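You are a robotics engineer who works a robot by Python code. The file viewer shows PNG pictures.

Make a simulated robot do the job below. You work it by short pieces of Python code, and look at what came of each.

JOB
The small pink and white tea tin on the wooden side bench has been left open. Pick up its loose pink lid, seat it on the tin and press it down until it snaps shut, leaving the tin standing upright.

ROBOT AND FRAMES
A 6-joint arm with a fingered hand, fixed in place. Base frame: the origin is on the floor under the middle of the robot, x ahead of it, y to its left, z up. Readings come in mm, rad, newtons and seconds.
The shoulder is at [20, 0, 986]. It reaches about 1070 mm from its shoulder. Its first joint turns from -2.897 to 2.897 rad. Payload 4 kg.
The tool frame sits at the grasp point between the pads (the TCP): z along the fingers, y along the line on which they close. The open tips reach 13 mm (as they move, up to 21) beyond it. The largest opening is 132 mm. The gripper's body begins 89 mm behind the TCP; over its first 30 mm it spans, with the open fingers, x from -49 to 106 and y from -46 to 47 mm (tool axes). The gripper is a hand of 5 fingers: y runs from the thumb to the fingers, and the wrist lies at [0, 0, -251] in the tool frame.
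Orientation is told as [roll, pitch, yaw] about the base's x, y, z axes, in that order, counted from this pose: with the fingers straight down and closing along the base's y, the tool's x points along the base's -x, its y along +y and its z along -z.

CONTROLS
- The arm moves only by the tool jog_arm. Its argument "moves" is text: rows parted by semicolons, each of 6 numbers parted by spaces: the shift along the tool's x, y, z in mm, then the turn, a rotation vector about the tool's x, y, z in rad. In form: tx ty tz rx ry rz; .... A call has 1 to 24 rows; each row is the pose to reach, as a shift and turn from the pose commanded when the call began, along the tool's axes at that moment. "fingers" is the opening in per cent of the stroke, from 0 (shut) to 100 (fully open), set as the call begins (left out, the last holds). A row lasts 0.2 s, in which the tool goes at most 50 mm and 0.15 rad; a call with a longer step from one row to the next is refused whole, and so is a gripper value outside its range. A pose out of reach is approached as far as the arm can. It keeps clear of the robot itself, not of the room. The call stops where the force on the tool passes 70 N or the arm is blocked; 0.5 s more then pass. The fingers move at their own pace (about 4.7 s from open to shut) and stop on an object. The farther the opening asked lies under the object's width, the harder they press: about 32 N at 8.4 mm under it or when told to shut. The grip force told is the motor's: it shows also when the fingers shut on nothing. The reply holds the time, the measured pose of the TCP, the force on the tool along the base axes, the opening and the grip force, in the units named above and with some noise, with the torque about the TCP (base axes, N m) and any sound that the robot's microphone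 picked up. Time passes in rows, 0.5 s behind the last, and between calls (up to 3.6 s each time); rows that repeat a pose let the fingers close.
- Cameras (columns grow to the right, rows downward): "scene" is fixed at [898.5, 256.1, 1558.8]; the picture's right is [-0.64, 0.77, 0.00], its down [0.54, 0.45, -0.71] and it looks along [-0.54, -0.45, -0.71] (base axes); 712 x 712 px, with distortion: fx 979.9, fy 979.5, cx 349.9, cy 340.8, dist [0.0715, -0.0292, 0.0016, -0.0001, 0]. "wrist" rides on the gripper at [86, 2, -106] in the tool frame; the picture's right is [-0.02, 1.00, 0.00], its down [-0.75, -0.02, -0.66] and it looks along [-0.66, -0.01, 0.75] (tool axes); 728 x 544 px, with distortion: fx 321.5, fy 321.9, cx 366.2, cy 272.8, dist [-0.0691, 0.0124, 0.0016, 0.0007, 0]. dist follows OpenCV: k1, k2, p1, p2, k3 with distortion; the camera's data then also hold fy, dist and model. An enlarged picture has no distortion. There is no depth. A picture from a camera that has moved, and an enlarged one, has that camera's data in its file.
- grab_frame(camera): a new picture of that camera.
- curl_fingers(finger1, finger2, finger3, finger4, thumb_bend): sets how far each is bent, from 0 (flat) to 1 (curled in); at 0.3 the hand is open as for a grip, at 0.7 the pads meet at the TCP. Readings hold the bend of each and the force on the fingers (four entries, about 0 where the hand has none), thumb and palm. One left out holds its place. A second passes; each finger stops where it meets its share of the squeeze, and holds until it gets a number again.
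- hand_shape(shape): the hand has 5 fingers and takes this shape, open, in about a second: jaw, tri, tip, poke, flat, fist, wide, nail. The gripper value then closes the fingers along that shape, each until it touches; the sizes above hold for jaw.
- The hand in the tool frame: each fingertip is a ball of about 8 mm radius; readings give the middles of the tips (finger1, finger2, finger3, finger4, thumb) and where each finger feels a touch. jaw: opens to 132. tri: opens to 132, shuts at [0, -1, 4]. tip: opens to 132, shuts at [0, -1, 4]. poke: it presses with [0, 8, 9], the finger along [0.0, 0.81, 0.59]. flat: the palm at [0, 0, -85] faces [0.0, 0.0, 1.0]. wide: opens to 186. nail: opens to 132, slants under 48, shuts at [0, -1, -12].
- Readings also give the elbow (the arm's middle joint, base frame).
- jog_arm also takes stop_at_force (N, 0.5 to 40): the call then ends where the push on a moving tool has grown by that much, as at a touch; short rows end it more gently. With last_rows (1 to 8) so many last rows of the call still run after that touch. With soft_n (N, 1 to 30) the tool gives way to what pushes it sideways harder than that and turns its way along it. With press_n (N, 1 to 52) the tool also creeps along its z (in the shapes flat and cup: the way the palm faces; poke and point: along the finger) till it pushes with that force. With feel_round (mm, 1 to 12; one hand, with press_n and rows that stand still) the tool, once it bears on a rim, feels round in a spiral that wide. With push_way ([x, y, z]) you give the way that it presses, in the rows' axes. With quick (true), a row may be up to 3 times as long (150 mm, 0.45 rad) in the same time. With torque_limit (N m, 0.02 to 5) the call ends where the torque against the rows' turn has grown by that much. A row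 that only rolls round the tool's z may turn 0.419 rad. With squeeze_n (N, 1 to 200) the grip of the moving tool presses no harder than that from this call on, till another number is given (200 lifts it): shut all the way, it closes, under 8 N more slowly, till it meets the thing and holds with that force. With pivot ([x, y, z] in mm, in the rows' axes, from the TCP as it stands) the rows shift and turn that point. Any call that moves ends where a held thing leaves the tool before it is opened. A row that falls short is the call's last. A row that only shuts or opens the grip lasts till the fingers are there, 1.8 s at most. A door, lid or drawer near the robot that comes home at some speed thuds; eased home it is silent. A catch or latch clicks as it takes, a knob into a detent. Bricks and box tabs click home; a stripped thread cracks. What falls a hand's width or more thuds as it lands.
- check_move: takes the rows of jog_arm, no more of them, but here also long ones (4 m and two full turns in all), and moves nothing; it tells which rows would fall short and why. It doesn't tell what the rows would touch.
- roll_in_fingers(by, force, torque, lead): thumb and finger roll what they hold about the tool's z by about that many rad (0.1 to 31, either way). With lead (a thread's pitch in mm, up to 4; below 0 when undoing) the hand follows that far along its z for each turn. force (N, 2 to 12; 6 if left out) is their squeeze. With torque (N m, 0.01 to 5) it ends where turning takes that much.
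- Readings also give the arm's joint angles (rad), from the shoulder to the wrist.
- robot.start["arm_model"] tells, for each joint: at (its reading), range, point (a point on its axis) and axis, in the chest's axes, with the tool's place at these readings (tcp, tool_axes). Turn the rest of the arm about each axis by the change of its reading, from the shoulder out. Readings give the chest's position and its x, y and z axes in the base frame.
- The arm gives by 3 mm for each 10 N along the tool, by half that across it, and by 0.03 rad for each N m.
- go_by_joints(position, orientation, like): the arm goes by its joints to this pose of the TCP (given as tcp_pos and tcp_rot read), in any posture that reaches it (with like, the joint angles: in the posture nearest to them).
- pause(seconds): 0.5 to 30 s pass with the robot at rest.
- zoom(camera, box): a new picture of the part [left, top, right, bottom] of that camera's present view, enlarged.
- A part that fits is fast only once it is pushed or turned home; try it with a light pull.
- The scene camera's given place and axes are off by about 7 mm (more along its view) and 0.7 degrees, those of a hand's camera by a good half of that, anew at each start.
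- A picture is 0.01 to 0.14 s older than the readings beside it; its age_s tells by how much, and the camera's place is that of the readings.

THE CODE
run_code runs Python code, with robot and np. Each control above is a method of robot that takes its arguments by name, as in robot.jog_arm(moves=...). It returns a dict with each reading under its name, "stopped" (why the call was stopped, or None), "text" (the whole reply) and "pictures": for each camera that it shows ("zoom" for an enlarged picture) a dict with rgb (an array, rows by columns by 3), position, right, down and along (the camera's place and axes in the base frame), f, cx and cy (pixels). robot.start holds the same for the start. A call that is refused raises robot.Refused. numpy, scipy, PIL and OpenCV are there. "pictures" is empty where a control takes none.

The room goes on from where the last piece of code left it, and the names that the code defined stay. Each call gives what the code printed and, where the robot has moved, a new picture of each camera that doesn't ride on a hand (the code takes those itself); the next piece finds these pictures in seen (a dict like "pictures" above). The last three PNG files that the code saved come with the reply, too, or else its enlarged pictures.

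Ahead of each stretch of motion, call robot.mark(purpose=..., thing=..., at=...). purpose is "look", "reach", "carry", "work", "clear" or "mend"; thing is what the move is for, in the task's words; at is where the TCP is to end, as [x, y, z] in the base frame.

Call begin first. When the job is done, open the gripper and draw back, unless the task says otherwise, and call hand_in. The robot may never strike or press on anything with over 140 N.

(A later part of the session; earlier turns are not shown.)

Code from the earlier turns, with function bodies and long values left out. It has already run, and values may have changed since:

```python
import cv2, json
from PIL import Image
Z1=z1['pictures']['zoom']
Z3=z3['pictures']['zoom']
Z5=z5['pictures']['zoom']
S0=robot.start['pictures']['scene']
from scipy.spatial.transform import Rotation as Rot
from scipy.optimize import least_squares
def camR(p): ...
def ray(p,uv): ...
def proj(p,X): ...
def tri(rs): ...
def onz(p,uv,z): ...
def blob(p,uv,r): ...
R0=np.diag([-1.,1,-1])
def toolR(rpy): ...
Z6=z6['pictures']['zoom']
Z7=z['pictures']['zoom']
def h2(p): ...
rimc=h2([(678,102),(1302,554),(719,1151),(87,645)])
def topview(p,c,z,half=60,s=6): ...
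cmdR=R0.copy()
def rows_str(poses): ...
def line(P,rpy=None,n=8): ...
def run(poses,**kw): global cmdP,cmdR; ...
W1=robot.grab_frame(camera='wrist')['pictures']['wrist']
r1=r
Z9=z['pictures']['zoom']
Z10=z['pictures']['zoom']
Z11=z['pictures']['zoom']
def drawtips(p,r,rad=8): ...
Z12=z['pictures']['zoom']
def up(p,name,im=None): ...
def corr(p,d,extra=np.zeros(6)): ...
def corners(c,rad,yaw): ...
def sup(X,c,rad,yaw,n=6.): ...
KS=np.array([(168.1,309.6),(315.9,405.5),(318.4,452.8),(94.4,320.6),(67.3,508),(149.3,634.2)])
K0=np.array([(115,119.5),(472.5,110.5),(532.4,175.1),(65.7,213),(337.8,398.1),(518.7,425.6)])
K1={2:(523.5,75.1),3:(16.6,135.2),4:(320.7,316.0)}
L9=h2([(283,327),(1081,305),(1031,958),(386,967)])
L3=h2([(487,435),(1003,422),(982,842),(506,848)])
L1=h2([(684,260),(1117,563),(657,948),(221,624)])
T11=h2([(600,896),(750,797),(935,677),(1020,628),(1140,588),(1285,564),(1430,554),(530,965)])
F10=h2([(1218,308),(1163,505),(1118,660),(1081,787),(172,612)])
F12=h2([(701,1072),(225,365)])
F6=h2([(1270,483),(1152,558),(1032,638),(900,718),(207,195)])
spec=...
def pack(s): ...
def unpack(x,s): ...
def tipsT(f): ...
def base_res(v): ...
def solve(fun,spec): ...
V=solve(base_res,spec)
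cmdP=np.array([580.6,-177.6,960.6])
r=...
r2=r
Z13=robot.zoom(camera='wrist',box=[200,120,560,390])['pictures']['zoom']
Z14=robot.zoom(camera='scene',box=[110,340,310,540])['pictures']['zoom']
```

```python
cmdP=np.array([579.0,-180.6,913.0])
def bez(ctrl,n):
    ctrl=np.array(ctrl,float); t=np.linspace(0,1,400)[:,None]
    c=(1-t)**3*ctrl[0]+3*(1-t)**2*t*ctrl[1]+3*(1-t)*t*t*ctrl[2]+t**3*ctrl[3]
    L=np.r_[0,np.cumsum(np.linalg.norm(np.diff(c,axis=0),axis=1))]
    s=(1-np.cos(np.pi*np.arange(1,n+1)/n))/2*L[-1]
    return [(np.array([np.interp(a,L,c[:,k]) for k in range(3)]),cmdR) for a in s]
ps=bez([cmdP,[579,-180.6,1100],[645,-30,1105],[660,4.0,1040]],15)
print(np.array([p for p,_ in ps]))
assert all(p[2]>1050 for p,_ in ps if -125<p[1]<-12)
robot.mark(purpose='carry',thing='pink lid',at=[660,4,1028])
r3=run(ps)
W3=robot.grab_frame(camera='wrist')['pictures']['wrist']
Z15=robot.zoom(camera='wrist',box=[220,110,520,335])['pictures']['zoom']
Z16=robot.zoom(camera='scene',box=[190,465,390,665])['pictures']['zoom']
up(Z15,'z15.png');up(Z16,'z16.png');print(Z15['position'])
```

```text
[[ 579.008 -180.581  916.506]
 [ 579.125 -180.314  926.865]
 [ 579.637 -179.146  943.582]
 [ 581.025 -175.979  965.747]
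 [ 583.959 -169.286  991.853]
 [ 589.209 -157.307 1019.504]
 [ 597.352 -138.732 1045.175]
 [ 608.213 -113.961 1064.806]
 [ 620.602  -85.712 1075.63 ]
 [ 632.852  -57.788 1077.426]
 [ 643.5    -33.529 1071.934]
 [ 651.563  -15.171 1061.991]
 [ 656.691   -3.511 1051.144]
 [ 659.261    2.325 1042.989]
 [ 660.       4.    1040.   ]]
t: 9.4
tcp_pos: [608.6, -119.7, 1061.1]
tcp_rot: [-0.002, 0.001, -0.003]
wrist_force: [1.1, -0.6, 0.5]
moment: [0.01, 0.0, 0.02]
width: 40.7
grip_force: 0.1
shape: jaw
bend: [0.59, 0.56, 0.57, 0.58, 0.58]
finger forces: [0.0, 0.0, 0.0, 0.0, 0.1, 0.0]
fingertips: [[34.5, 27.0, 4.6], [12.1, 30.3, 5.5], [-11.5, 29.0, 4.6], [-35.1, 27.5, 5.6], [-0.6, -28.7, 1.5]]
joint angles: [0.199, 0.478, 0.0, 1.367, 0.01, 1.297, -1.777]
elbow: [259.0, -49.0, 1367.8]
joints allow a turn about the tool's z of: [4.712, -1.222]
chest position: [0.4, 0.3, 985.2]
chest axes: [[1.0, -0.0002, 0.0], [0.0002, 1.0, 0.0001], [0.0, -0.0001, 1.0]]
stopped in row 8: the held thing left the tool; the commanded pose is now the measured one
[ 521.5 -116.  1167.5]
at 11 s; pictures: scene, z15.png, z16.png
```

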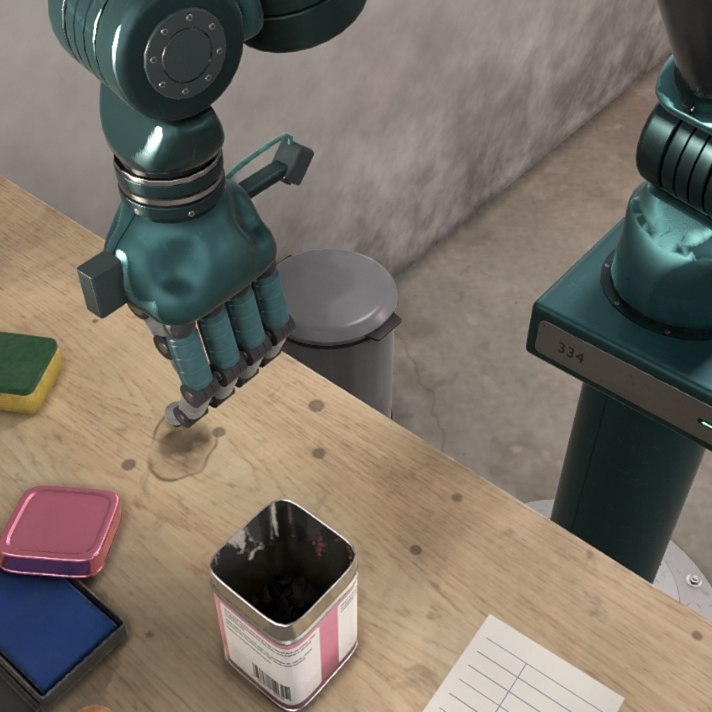

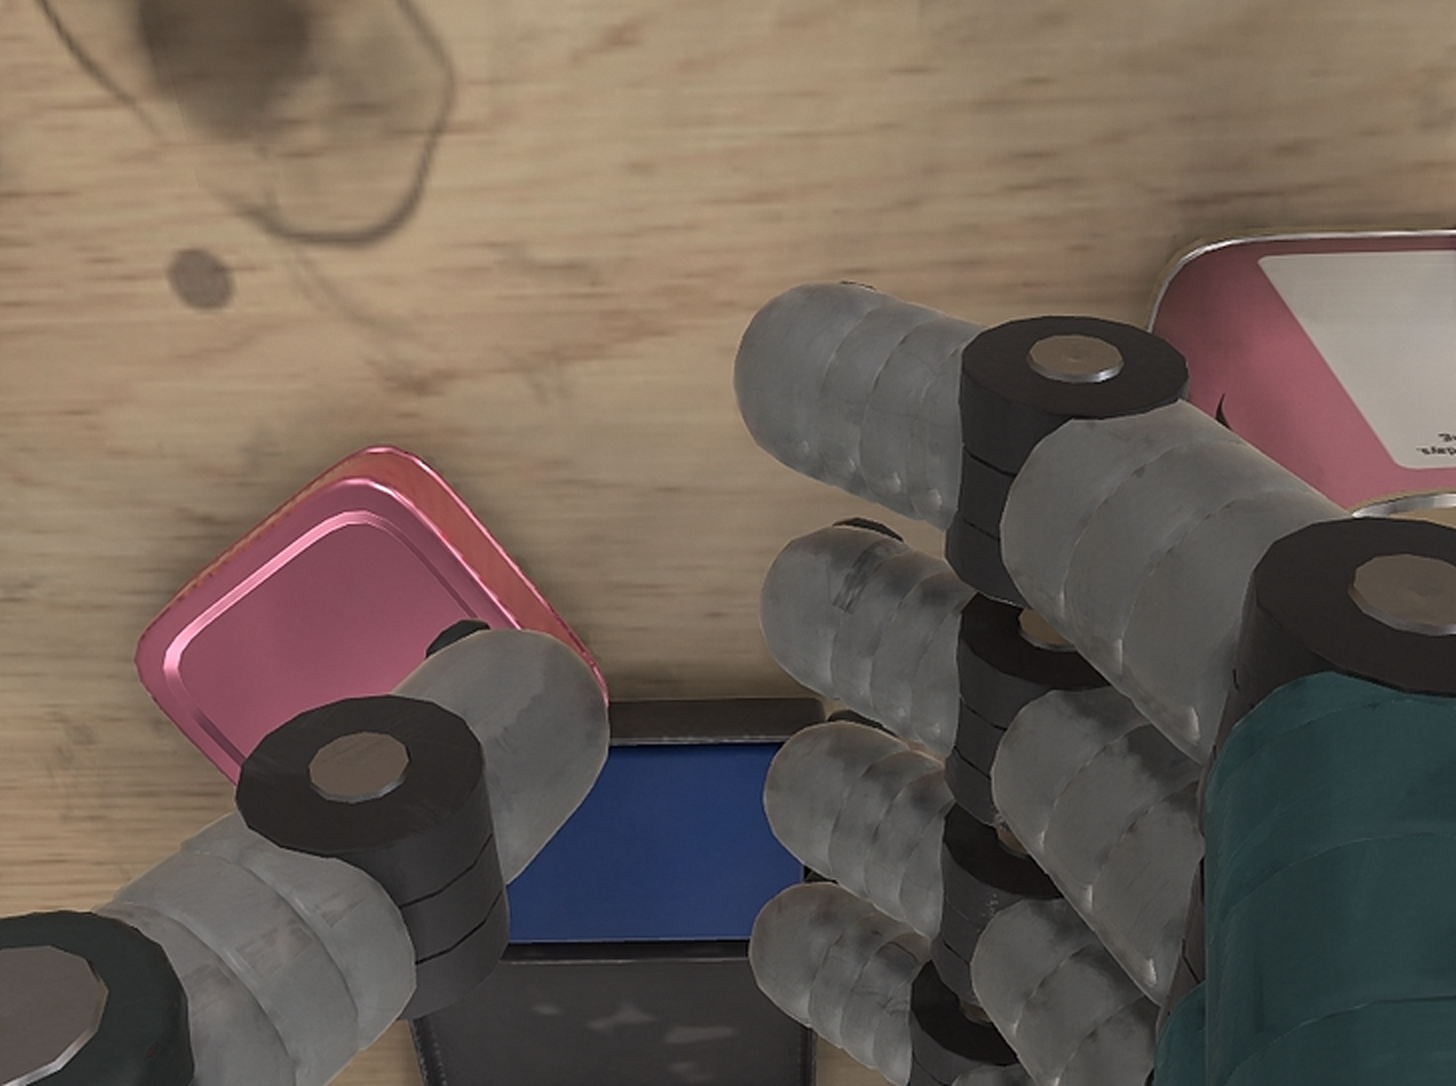

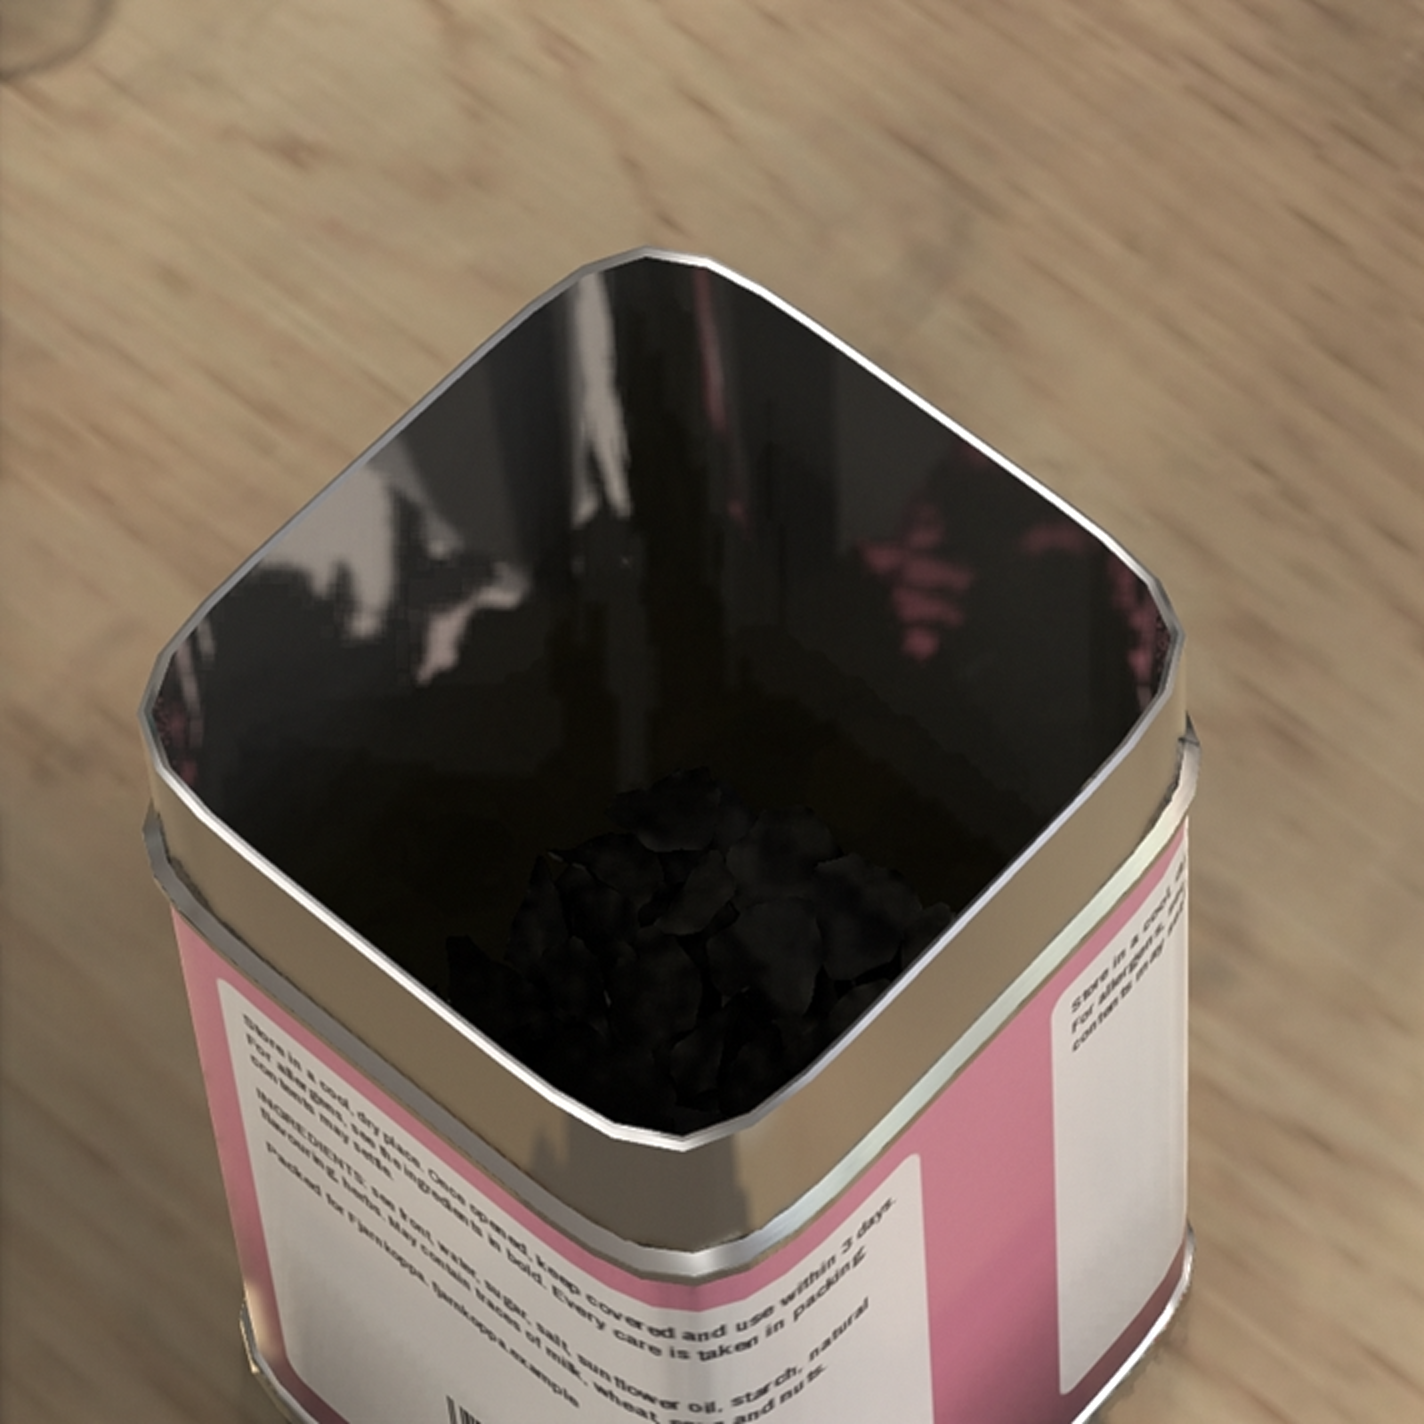

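```python
W4=robot.grab_frame(camera='wrist')['pictures']['wrist']
Z17=robot.zoom(camera='scene',box=[0,455,170,625])['pictures']['zoom']
Z18=robot.zoom(camera='wrist',box=[230,185,410,320])['pictures']['zoom']
S4=robot.grab_frame(camera='scene')['pictures']['scene']
up(Z17,'z17.png');up(Z18,'z18.png')
Image.fromarray(np.hstack([W4['rgb'],cv2.resize(S0['rgb'][440:712,0:200],None,fx=2,fy=2),cv2.resize(S4['rgb'][440:712,0:200],None,fx=2,fy=2)])).save('a.png')
print(Z18['position'])
```

```text
[ 521.5 -116.  1167.5]
at 11 s; pictures: z17.png, z18.png, a.png
```

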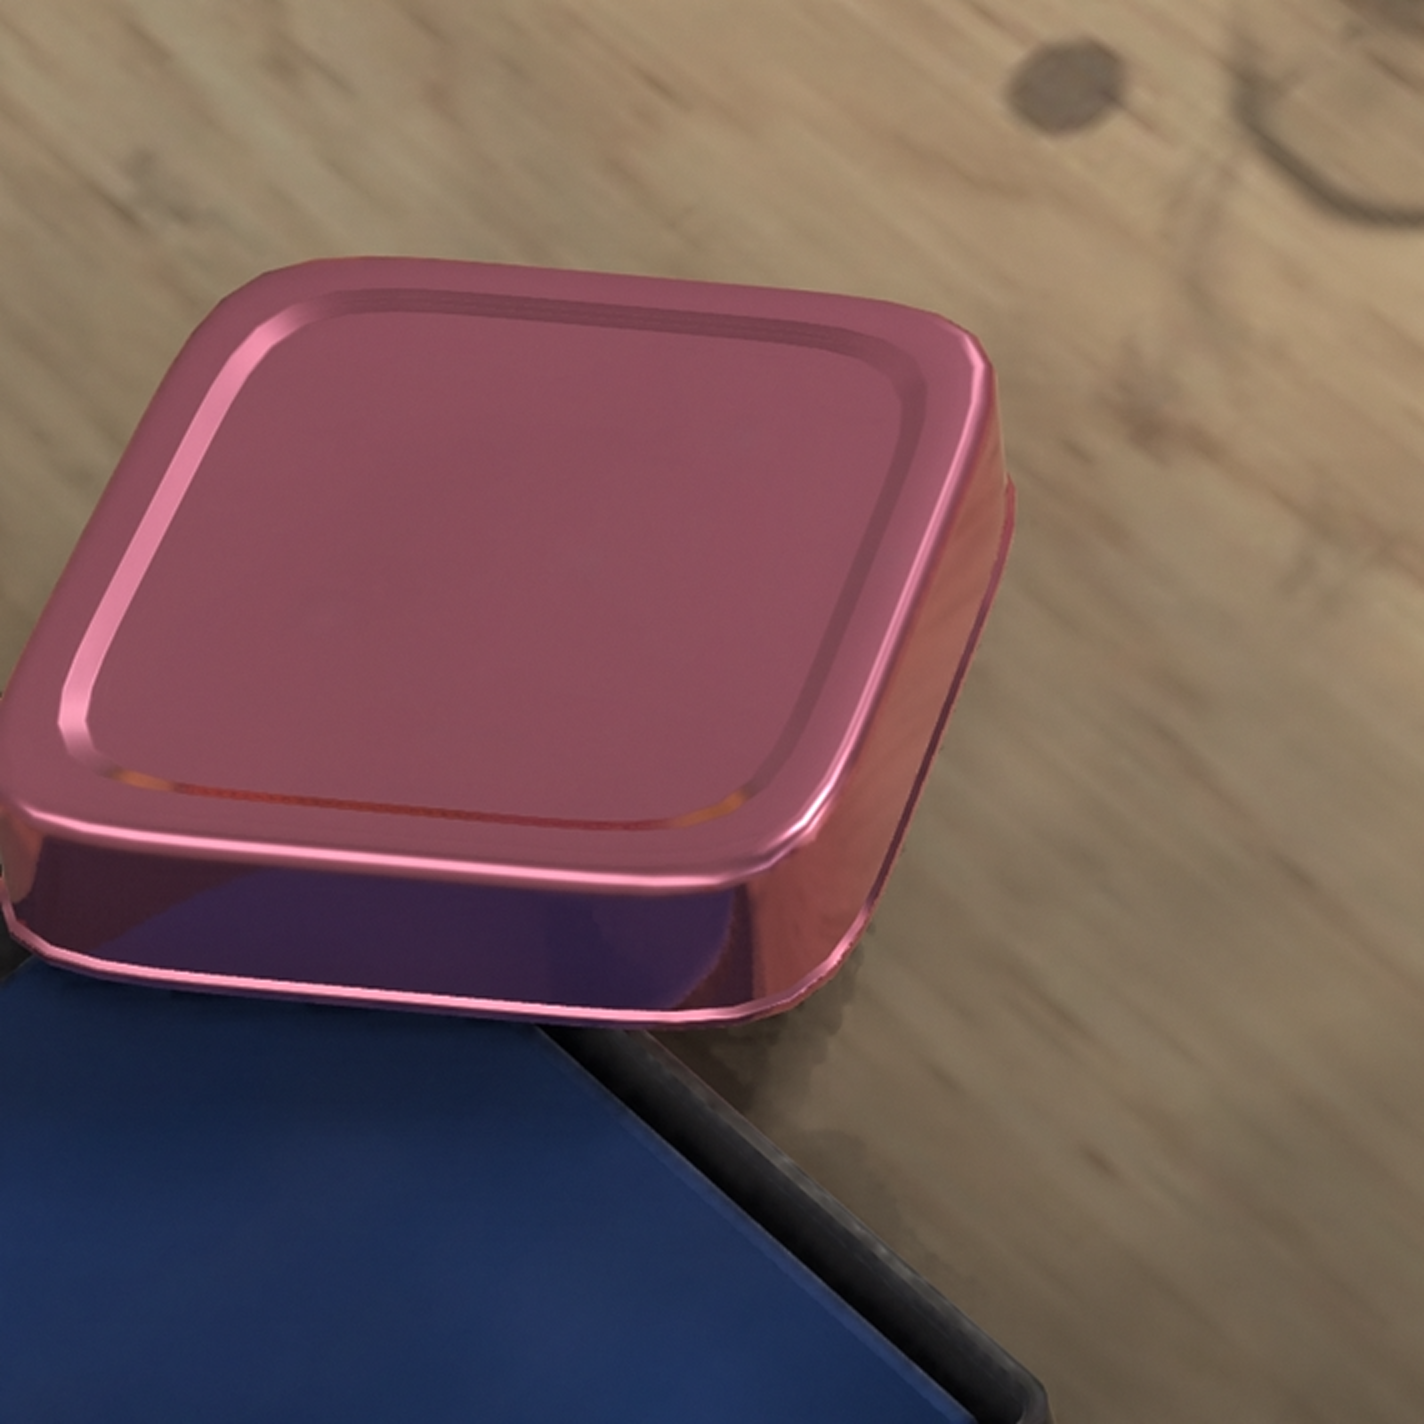

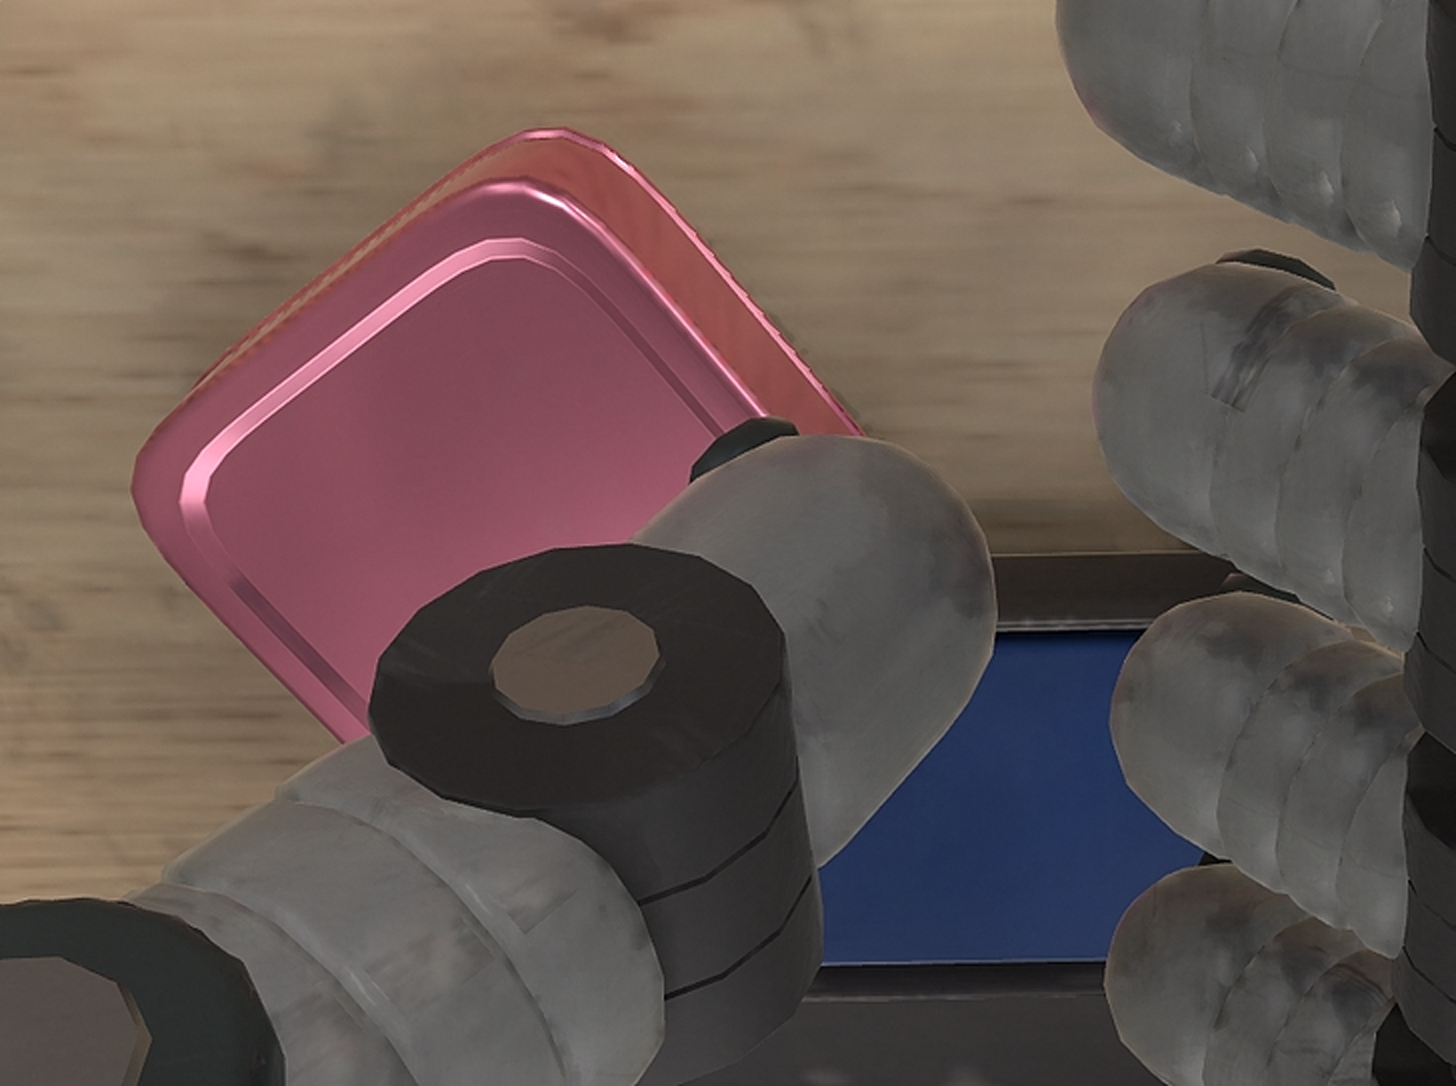

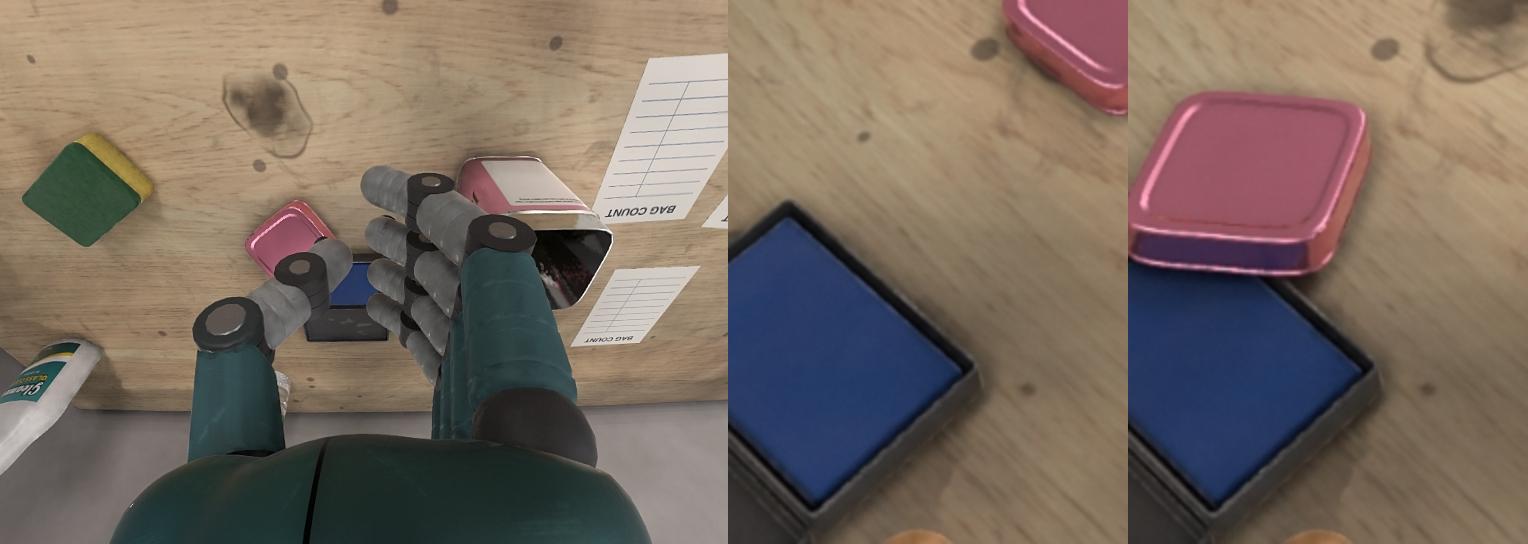

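```python
SC=lambda p:corr(p,V['ds'])
Rt1=camR(W1)
def WC(p,v=None):
    v=V if v is None else v
    M=camR(p).T@Rt1   # base-frame correction at yaw 0 -> present attitude
    return corr(p,np.r_[M@v['dw'][:3],M@v['dw'][3:]])
def lidres(p,pts,c,R,rad,h):
    out=[]
    for u in pts:
        o,d=ray(p,u); o=R.T@(o-c); d=R.T@d; X=o+d*(h-o[2])/d[2]; out.append(X)
    return sup(np.array(out),np.zeros(3),rad,0)
# bead contour from the start pose
c0=V['lid'][:3];I=np.eye(3)
b1=h2([(627,1117),(677,1124),(730,1111),(900,988),(1100,822),(1180,740)]); b9=h2([(280,155),(350,134),(700,115),(1020,115),(1085,128),(1135,165)])
s=least_squares(lambda x:np.r_[lidres(SC(Z1),b1,c0,I,*x),lidres(WC(Z9),b9,c0,I,*x)],[48,-17]);print(s.x,s.fun);BEAD=s.x
G=(V['lid'][3],0)
def fitlid(obs,c,rv,show=True):
    f=lambda x:np.concatenate([lidres(p,pts,x[:3],Rot.from_rotvec(x[3:]).as_matrix(),*k) for p,pts,k in obs])
    s=least_squares(f,np.r_[c,rv],x_scale='jac'); R=Rot.from_rotvec(s.x[3:]).as_matrix()
    if show: print('c',s.x[:3],'rpy deg',Rot.from_matrix(R).as_euler('xyz',degrees=True),'n',R[:,2],'sd',0.2*np.sqrt(np.diag(np.linalg.inv(s.jac.T@s.jac))),'res',s.fun)
    return s.x[:3],R
g17=h2([(275,315),(325,295),(395,289),(600,305),(820,326),(905,351),(926,378),(885,540),(810,735),(735,815),(640,829),(400,813),(180,792),(73,757),(59,720),(130,535),(215,380)])
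b17=h2([(50,958),(130,974),(400,997),(680,1017),(770,1009),(830,972),(870,905),(945,730)])
g18=h2([(480,240),(520,238),(440,258),(330,336),(220,430),(180,500),(188,537),(290,665),(640,322),(720,413)])
b18=h2([(525,136),(565,133),(605,149),(700,245),(820,385),(480,156)])
LC,LR=fitlid([(SC(Z17),g17,G),(SC(Z17),b17,BEAD),(WC(Z18),g18,G),(WC(Z18),b18,BEAD)],[705,-190,922],[0.1,-0.1,0.7])
print(LR)
def ring(c,R,rad,h,n=64):
    t=np.linspace(0,2*np.pi,n,endpoint=False);a=rad/2**(1/3)
    r=a/(abs(np.cos(t))**6+abs(np.sin(t))**6)**(1/6)
    return c+np.stack([r*np.cos(t),r*np.sin(t),np.full(n,h)],1)@R.T
print(ring(LC,LR,BEAD[0],-18,8))
# failed grip
g13=h2([(323,386),(370,364),(445,353),(640,348),(800,345),(868,349),(916,368),(941,405),(930,600),(870,783),(640,799),(412,789),(340,610),(305,425)])
b13=h2([(325,243),(380,230),(620,218),(860,215),(915,225),(950,248)])
g14=h2([(223,695),(238,662),(300,603),(232,728),(400,866),(520,945),(555,953)])
c,R=fitlid([(WC(Z13),g13,G),(WC(Z13),b13,BEAD),(SC(Z14),g14,G)],[580,-183,916],[0,0,0])
print('pad corners',[onz(SC(S0),u,911) for u in [(30,541),(124,623),(43,697)]])
print('sponge',[onz(WC(W4),u,915) for u in [(90,135),(152,190),(88,246),(24,198)]])
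```

```text
[ 48.228 -17.712] [-0.419 -0.326 -0.229  0.094  0.662  0.42  -0.067 -0.229 -0.107 -0.088  0.121  0.168]
c [ 705.271 -191.804  924.622] rpy deg [ -3.47  -12.656  36.956] n [-0.211 -0.083  0.974] sd [0.046 0.083 0.106 0.003 0.002 0.003] res [-0.15  -0.109  0.05   0.099  0.222  0.051 -0.149 -0.347 -0.11  -0.016 -0.061  0.264  0.383  0.415  0.346  0.715  0.162  0.635  0.145 -0.444 -0.618
 -0.232 -0.274 -0.534  0.179 -0.268 -0.288 -0.103  0.515  0.145 -0.385 -0.217  0.883  1.008  1.144 -0.051  0.136  0.355  0.38   0.608  0.027]
[[ 0.78  -0.589 -0.211]
 [ 0.587  0.806 -0.083]
 [ 0.219 -0.059  0.974]]
[[ 738.917 -167.854  915.479]
 [ 715.558 -142.83   912.55 ]
 [ 686.506 -159.47   904.831]
 [ 662.379 -182.839  897.606]
 [ 679.226 -212.762  898.705]
 [ 702.586 -237.786  901.634]
 [ 731.637 -221.146  909.353]
 [ 755.765 -197.777  916.578]]
c [ 580.106 -184.116  916.999] rpy deg [-0.281 -0.493  0.39 ] n [-0.009  0.005  1.   ] sd [0.072 0.085 0.125 0.004 0.004 0.004] res [ 0.553  0.133  0.129 -0.087 -0.166 -0.046  0.025  0.208  0.52   0.865  0.245  1.391  1.255  0.872  0.838  0.454  0.339  0.318  0.431  0.489 -0.292
 -0.802 -0.971  0.269  0.693  0.569  0.424]
pad corners [array([ 727.673, -204.474,  911.   ]), array([726.883, -97.426, 911.   ]), array([796.234, -97.282, 911.   ])]
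sponge [array([ 586.984, -339.379,  915.   ]), array([ 637.451, -308.386,  915.   ]), array([ 695.623, -406.781,  915.   ]), array([ 638.613, -438.391,  915.   ])]
at 11 s; pictures: none, as the robot has not moved
```

```python
print('hover f4',tri([ray(SC(Z12),F12[0]),ray(WC(Z10),F10[3])]),'thumb',tri([ray(SC(Z12),F12[1]),ray(WC(Z10),F10[4])]))
def overlay(p,pts=None,balls=None,k=2):
    im=cv2.resize(p['rgb'],None,fx=k,fy=k,interpolation=cv2.INTER_CUBIC)
    if pts is not None:
        for q in proj(p,pts): cv2.circle(im,tuple(int(round((a+.5)*k-.5)) for a in q),2,(0,255,0),-1)
    if balls is not None:
        for X,rad in balls:
            q=proj(p,X)[0]; cv2.circle(im,tuple(int(round((a+.5)*k-.5)) for a in q),int(k*rad*p['f']/((X-p['position'])@p['along'])),(255,255,0),1)
    return im
tp=np.array([578.7,-181.0,913.8])+np.array(r2['fingertips'])@R0.T
balls=list(zip(tp,[7.5]*4+[9]))
cc=np.array([580.2,-183.9,915.9])
pts=np.r_[ring(cc,I,*G),ring(cc,I,*BEAD)]
q=WC(Z13);q['position']=q['position']+[0.2,0.2,-1.1]
Image.fromarray(overlay(q,pts,balls)).save('a.png');Image.fromarray(overlay(SC(Z14),pts,balls)).save('b.png')
```

```text
hover f4 (array([ 615.438, -121.727,  954.517]), [np.float64(0.09708618882753177), np.float64(0.09708618882755939)]) thumb (array([ 580.656, -236.232,  956.677]), [np.float64(0.2565963242385967), np.float64(0.25659632423874856)])
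at 11 s; pictures: a.png, b.png
```

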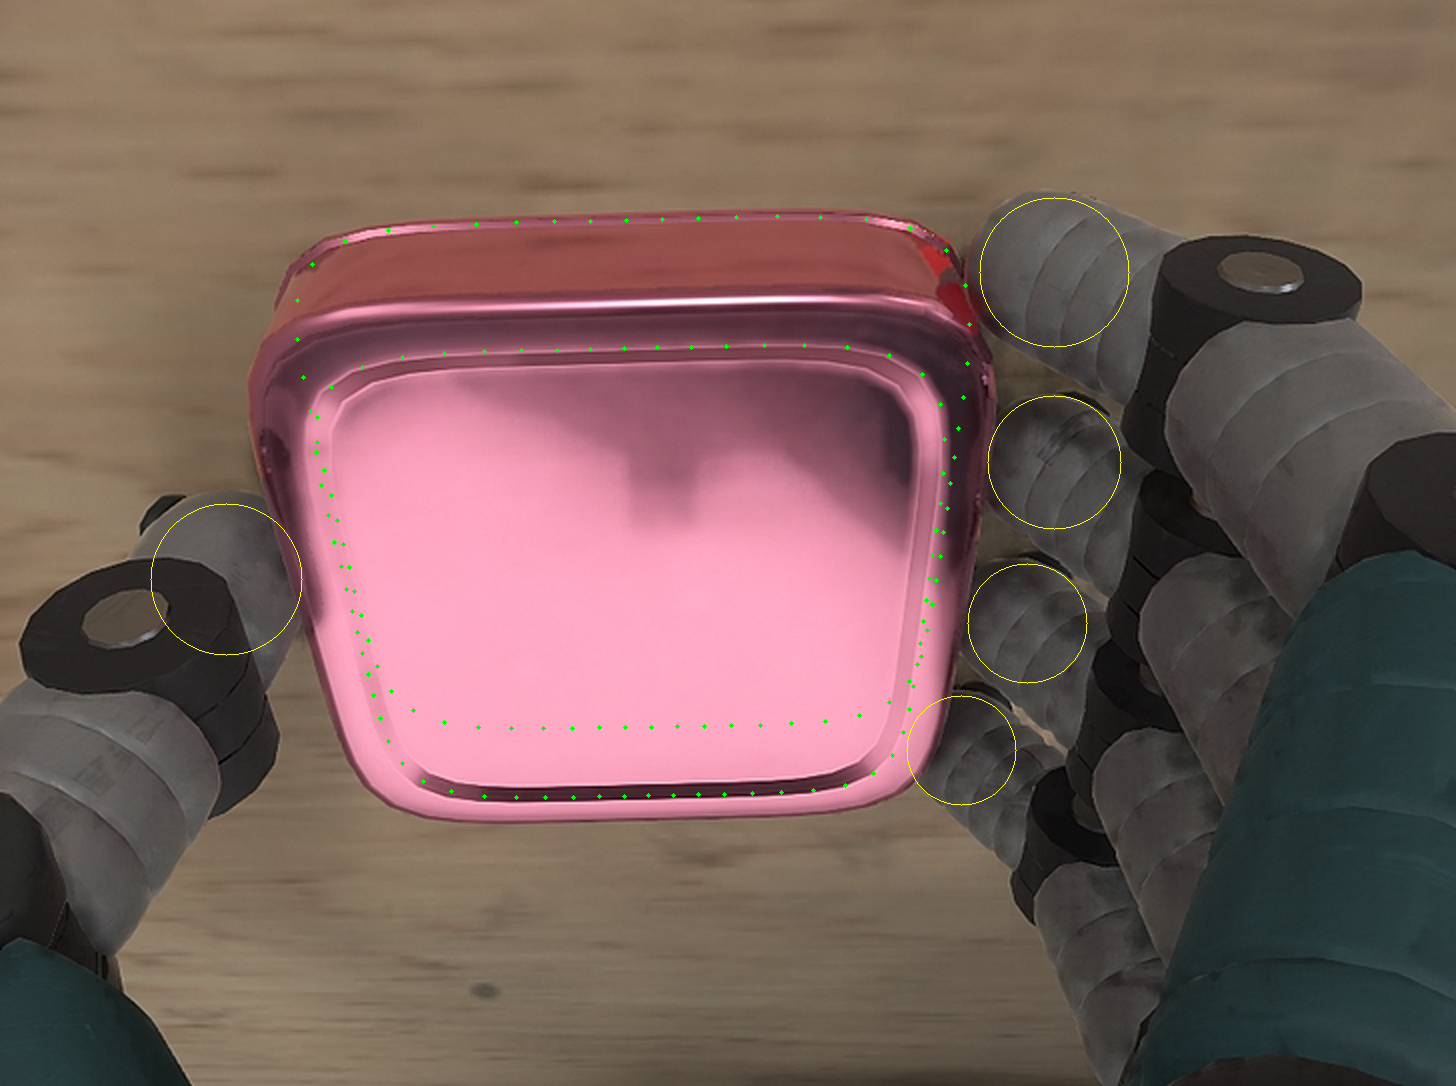

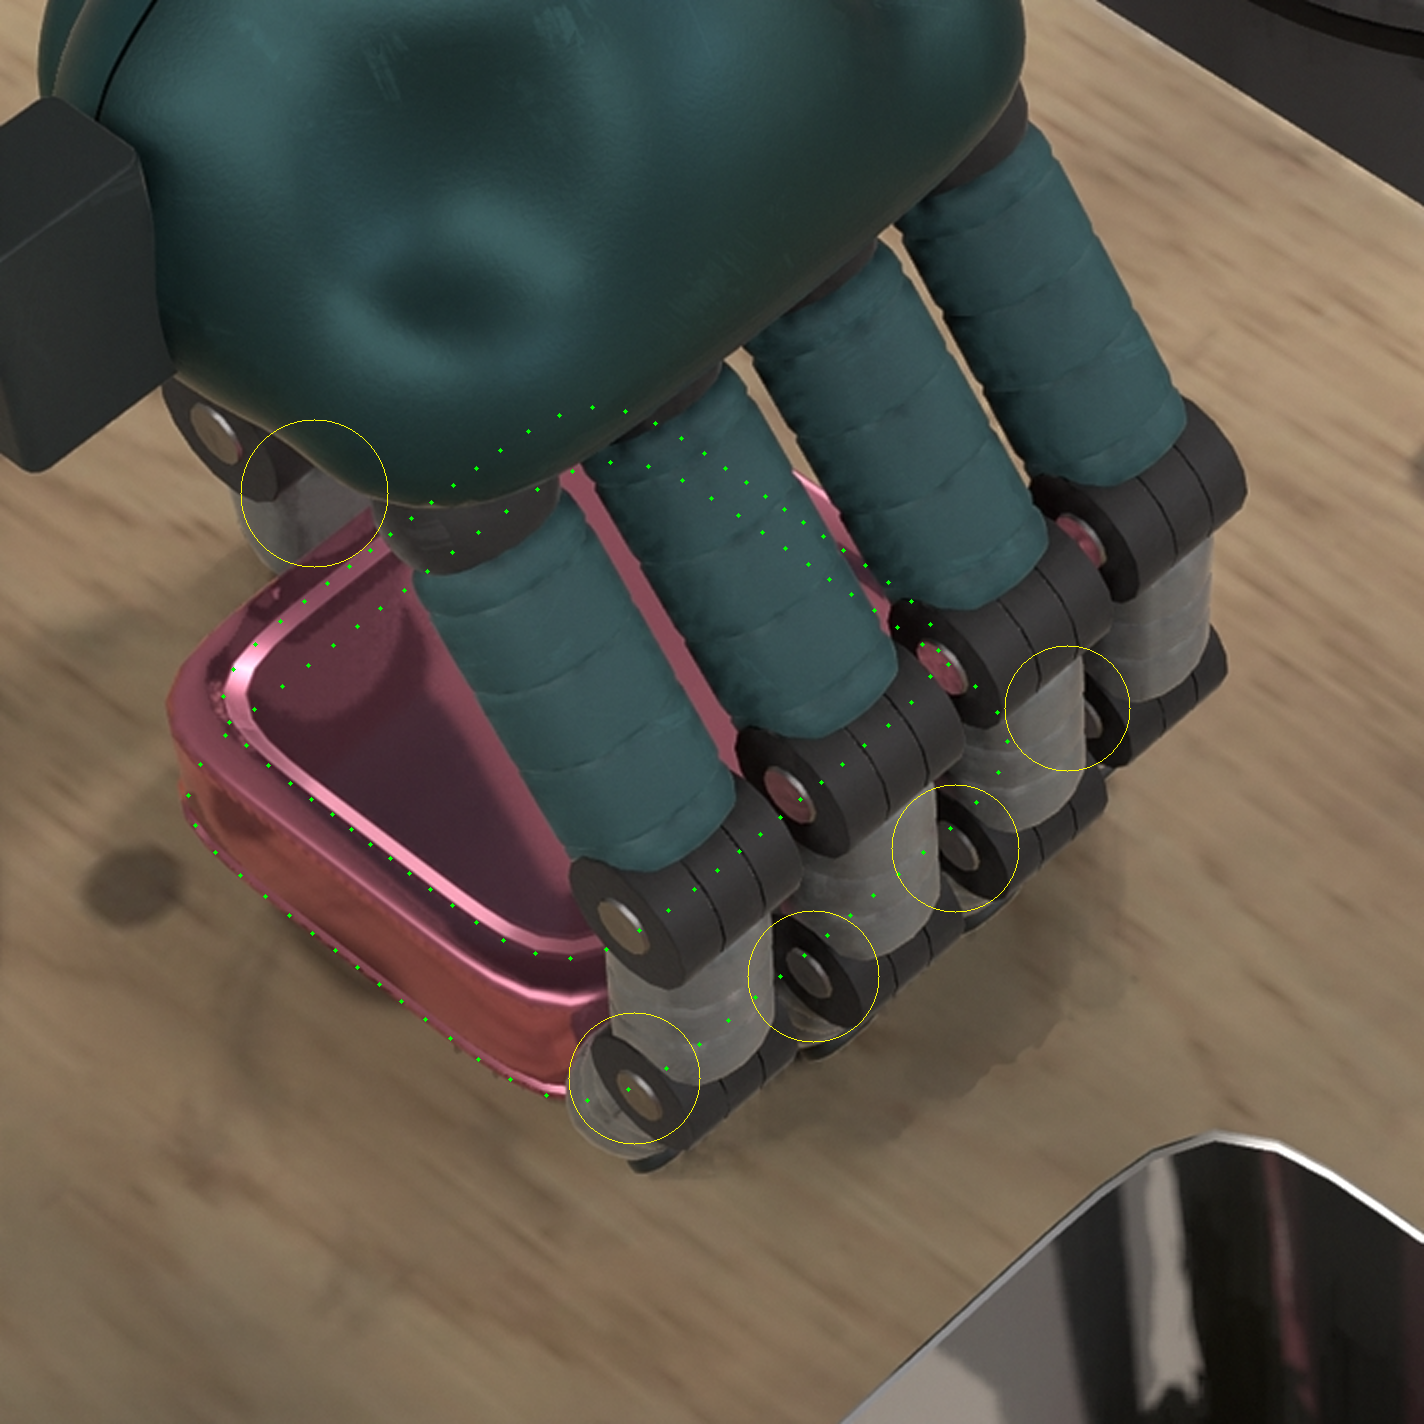

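```python
cmdP=np.array([608.3,-119.0,1061.2]); cmdR=toolR(r3['tcp_rot'])
def grasp_pose(LC,LR,dp=3.5,depth=4.0):
    Rg=LR@Rot.from_euler('xyz',[0.018,np.radians(dp),0]).as_matrix()
    return LC+LR@np.array([0.3,1.5,-depth]),Rot.from_matrix(Rg).as_euler('xyz')
Pg,eg=grasp_pose(LC,LR); print(Pg,eg)
print(Pg+np.array(r1['fingertips'])@toolR(eg).T)
ps=line(Pg+LR[:,2]*40,eg,n=10)
ck=robot.check_move(moves=rows_str(ps))['text'];print(ck)
assert 'every row is in reach' in ck
robot.mark(purpose='mend',thing='pink lid',at=[float(round(a,1)) for a in Pg])
r5=run(ps,fingers=72)
W5=robot.grab_frame(camera='wrist')['pictures']['wrist']
Z19=robot.zoom(camera='wrist',box=[245,110,485,290])['pictures']['zoom']
Z20=robot.zoom(camera='scene',box=[0,420,200,620])['pictures']['zoom']
Image.fromarray(W5['rgb']).save('w5.png');up(Z19,'z19.png');up(Z20,'z20.png');print(Z19['position'])
```

```text
[ 705.465 -190.087  920.704] [-0.042 -0.16   0.641]
[[ 644.958 -164.693  907.967]
 [ 662.11  -151.385  911.552]
 [ 682.044 -137.107  915.932]
 [ 699.86  -122.239  918.602]
 [ 740.855 -237.305  919.373]]
every row is in reach
fingertips at the last pose, as now bent (base frame): [[665.0, -208.0, 948.0], [683.0, -193.0, 951.0], [702.0, -179.0, 955.0], [721.0, -166.0, 959.0], [706.0, -205.0, 957.0]]
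t: 13.1
tcp_pos: [696.3, -194.0, 958.5]
tcp_rot: [-0.041, -0.157, 0.649]
wrist_force: [0.0, 0.1, 0.1]
moment: [-0.01, -0.02, 0.01]
width: 94.2
grip_force: 0.1
shape: jaw
bend: [0.41, 0.41, 0.41, 0.41, 0.42]
finger forces: [0.0, 0.1, 0.1, 0.0, 0.1, 0.0]
fingertips: [[34.7, 56.1, 5.0], [10.9, 56.3, 4.8], [-12.5, 55.0, 4.7], [-35.0, 55.8, 5.4], [0.0, -56.6, 2.5]]
joint angles: [0.344, 0.71, 0.0, 1.246, -0.22, 1.052, -2.36]
elbow: [329.7, -110.8, 1303.7]
joints allow a turn about the tool's z of: [5.236, -0.524]
chest position: [0.4, 0.4, 985.2]
chest axes: [[1.0, 0.0, 0.0], [0.0, 1.0, 0.0], [0.0, 0.0, 1.0]]
[ 611.  -248.7 1050.4]
at 13 s; pictures: scene, w5.png, z19.png, z20.png
```

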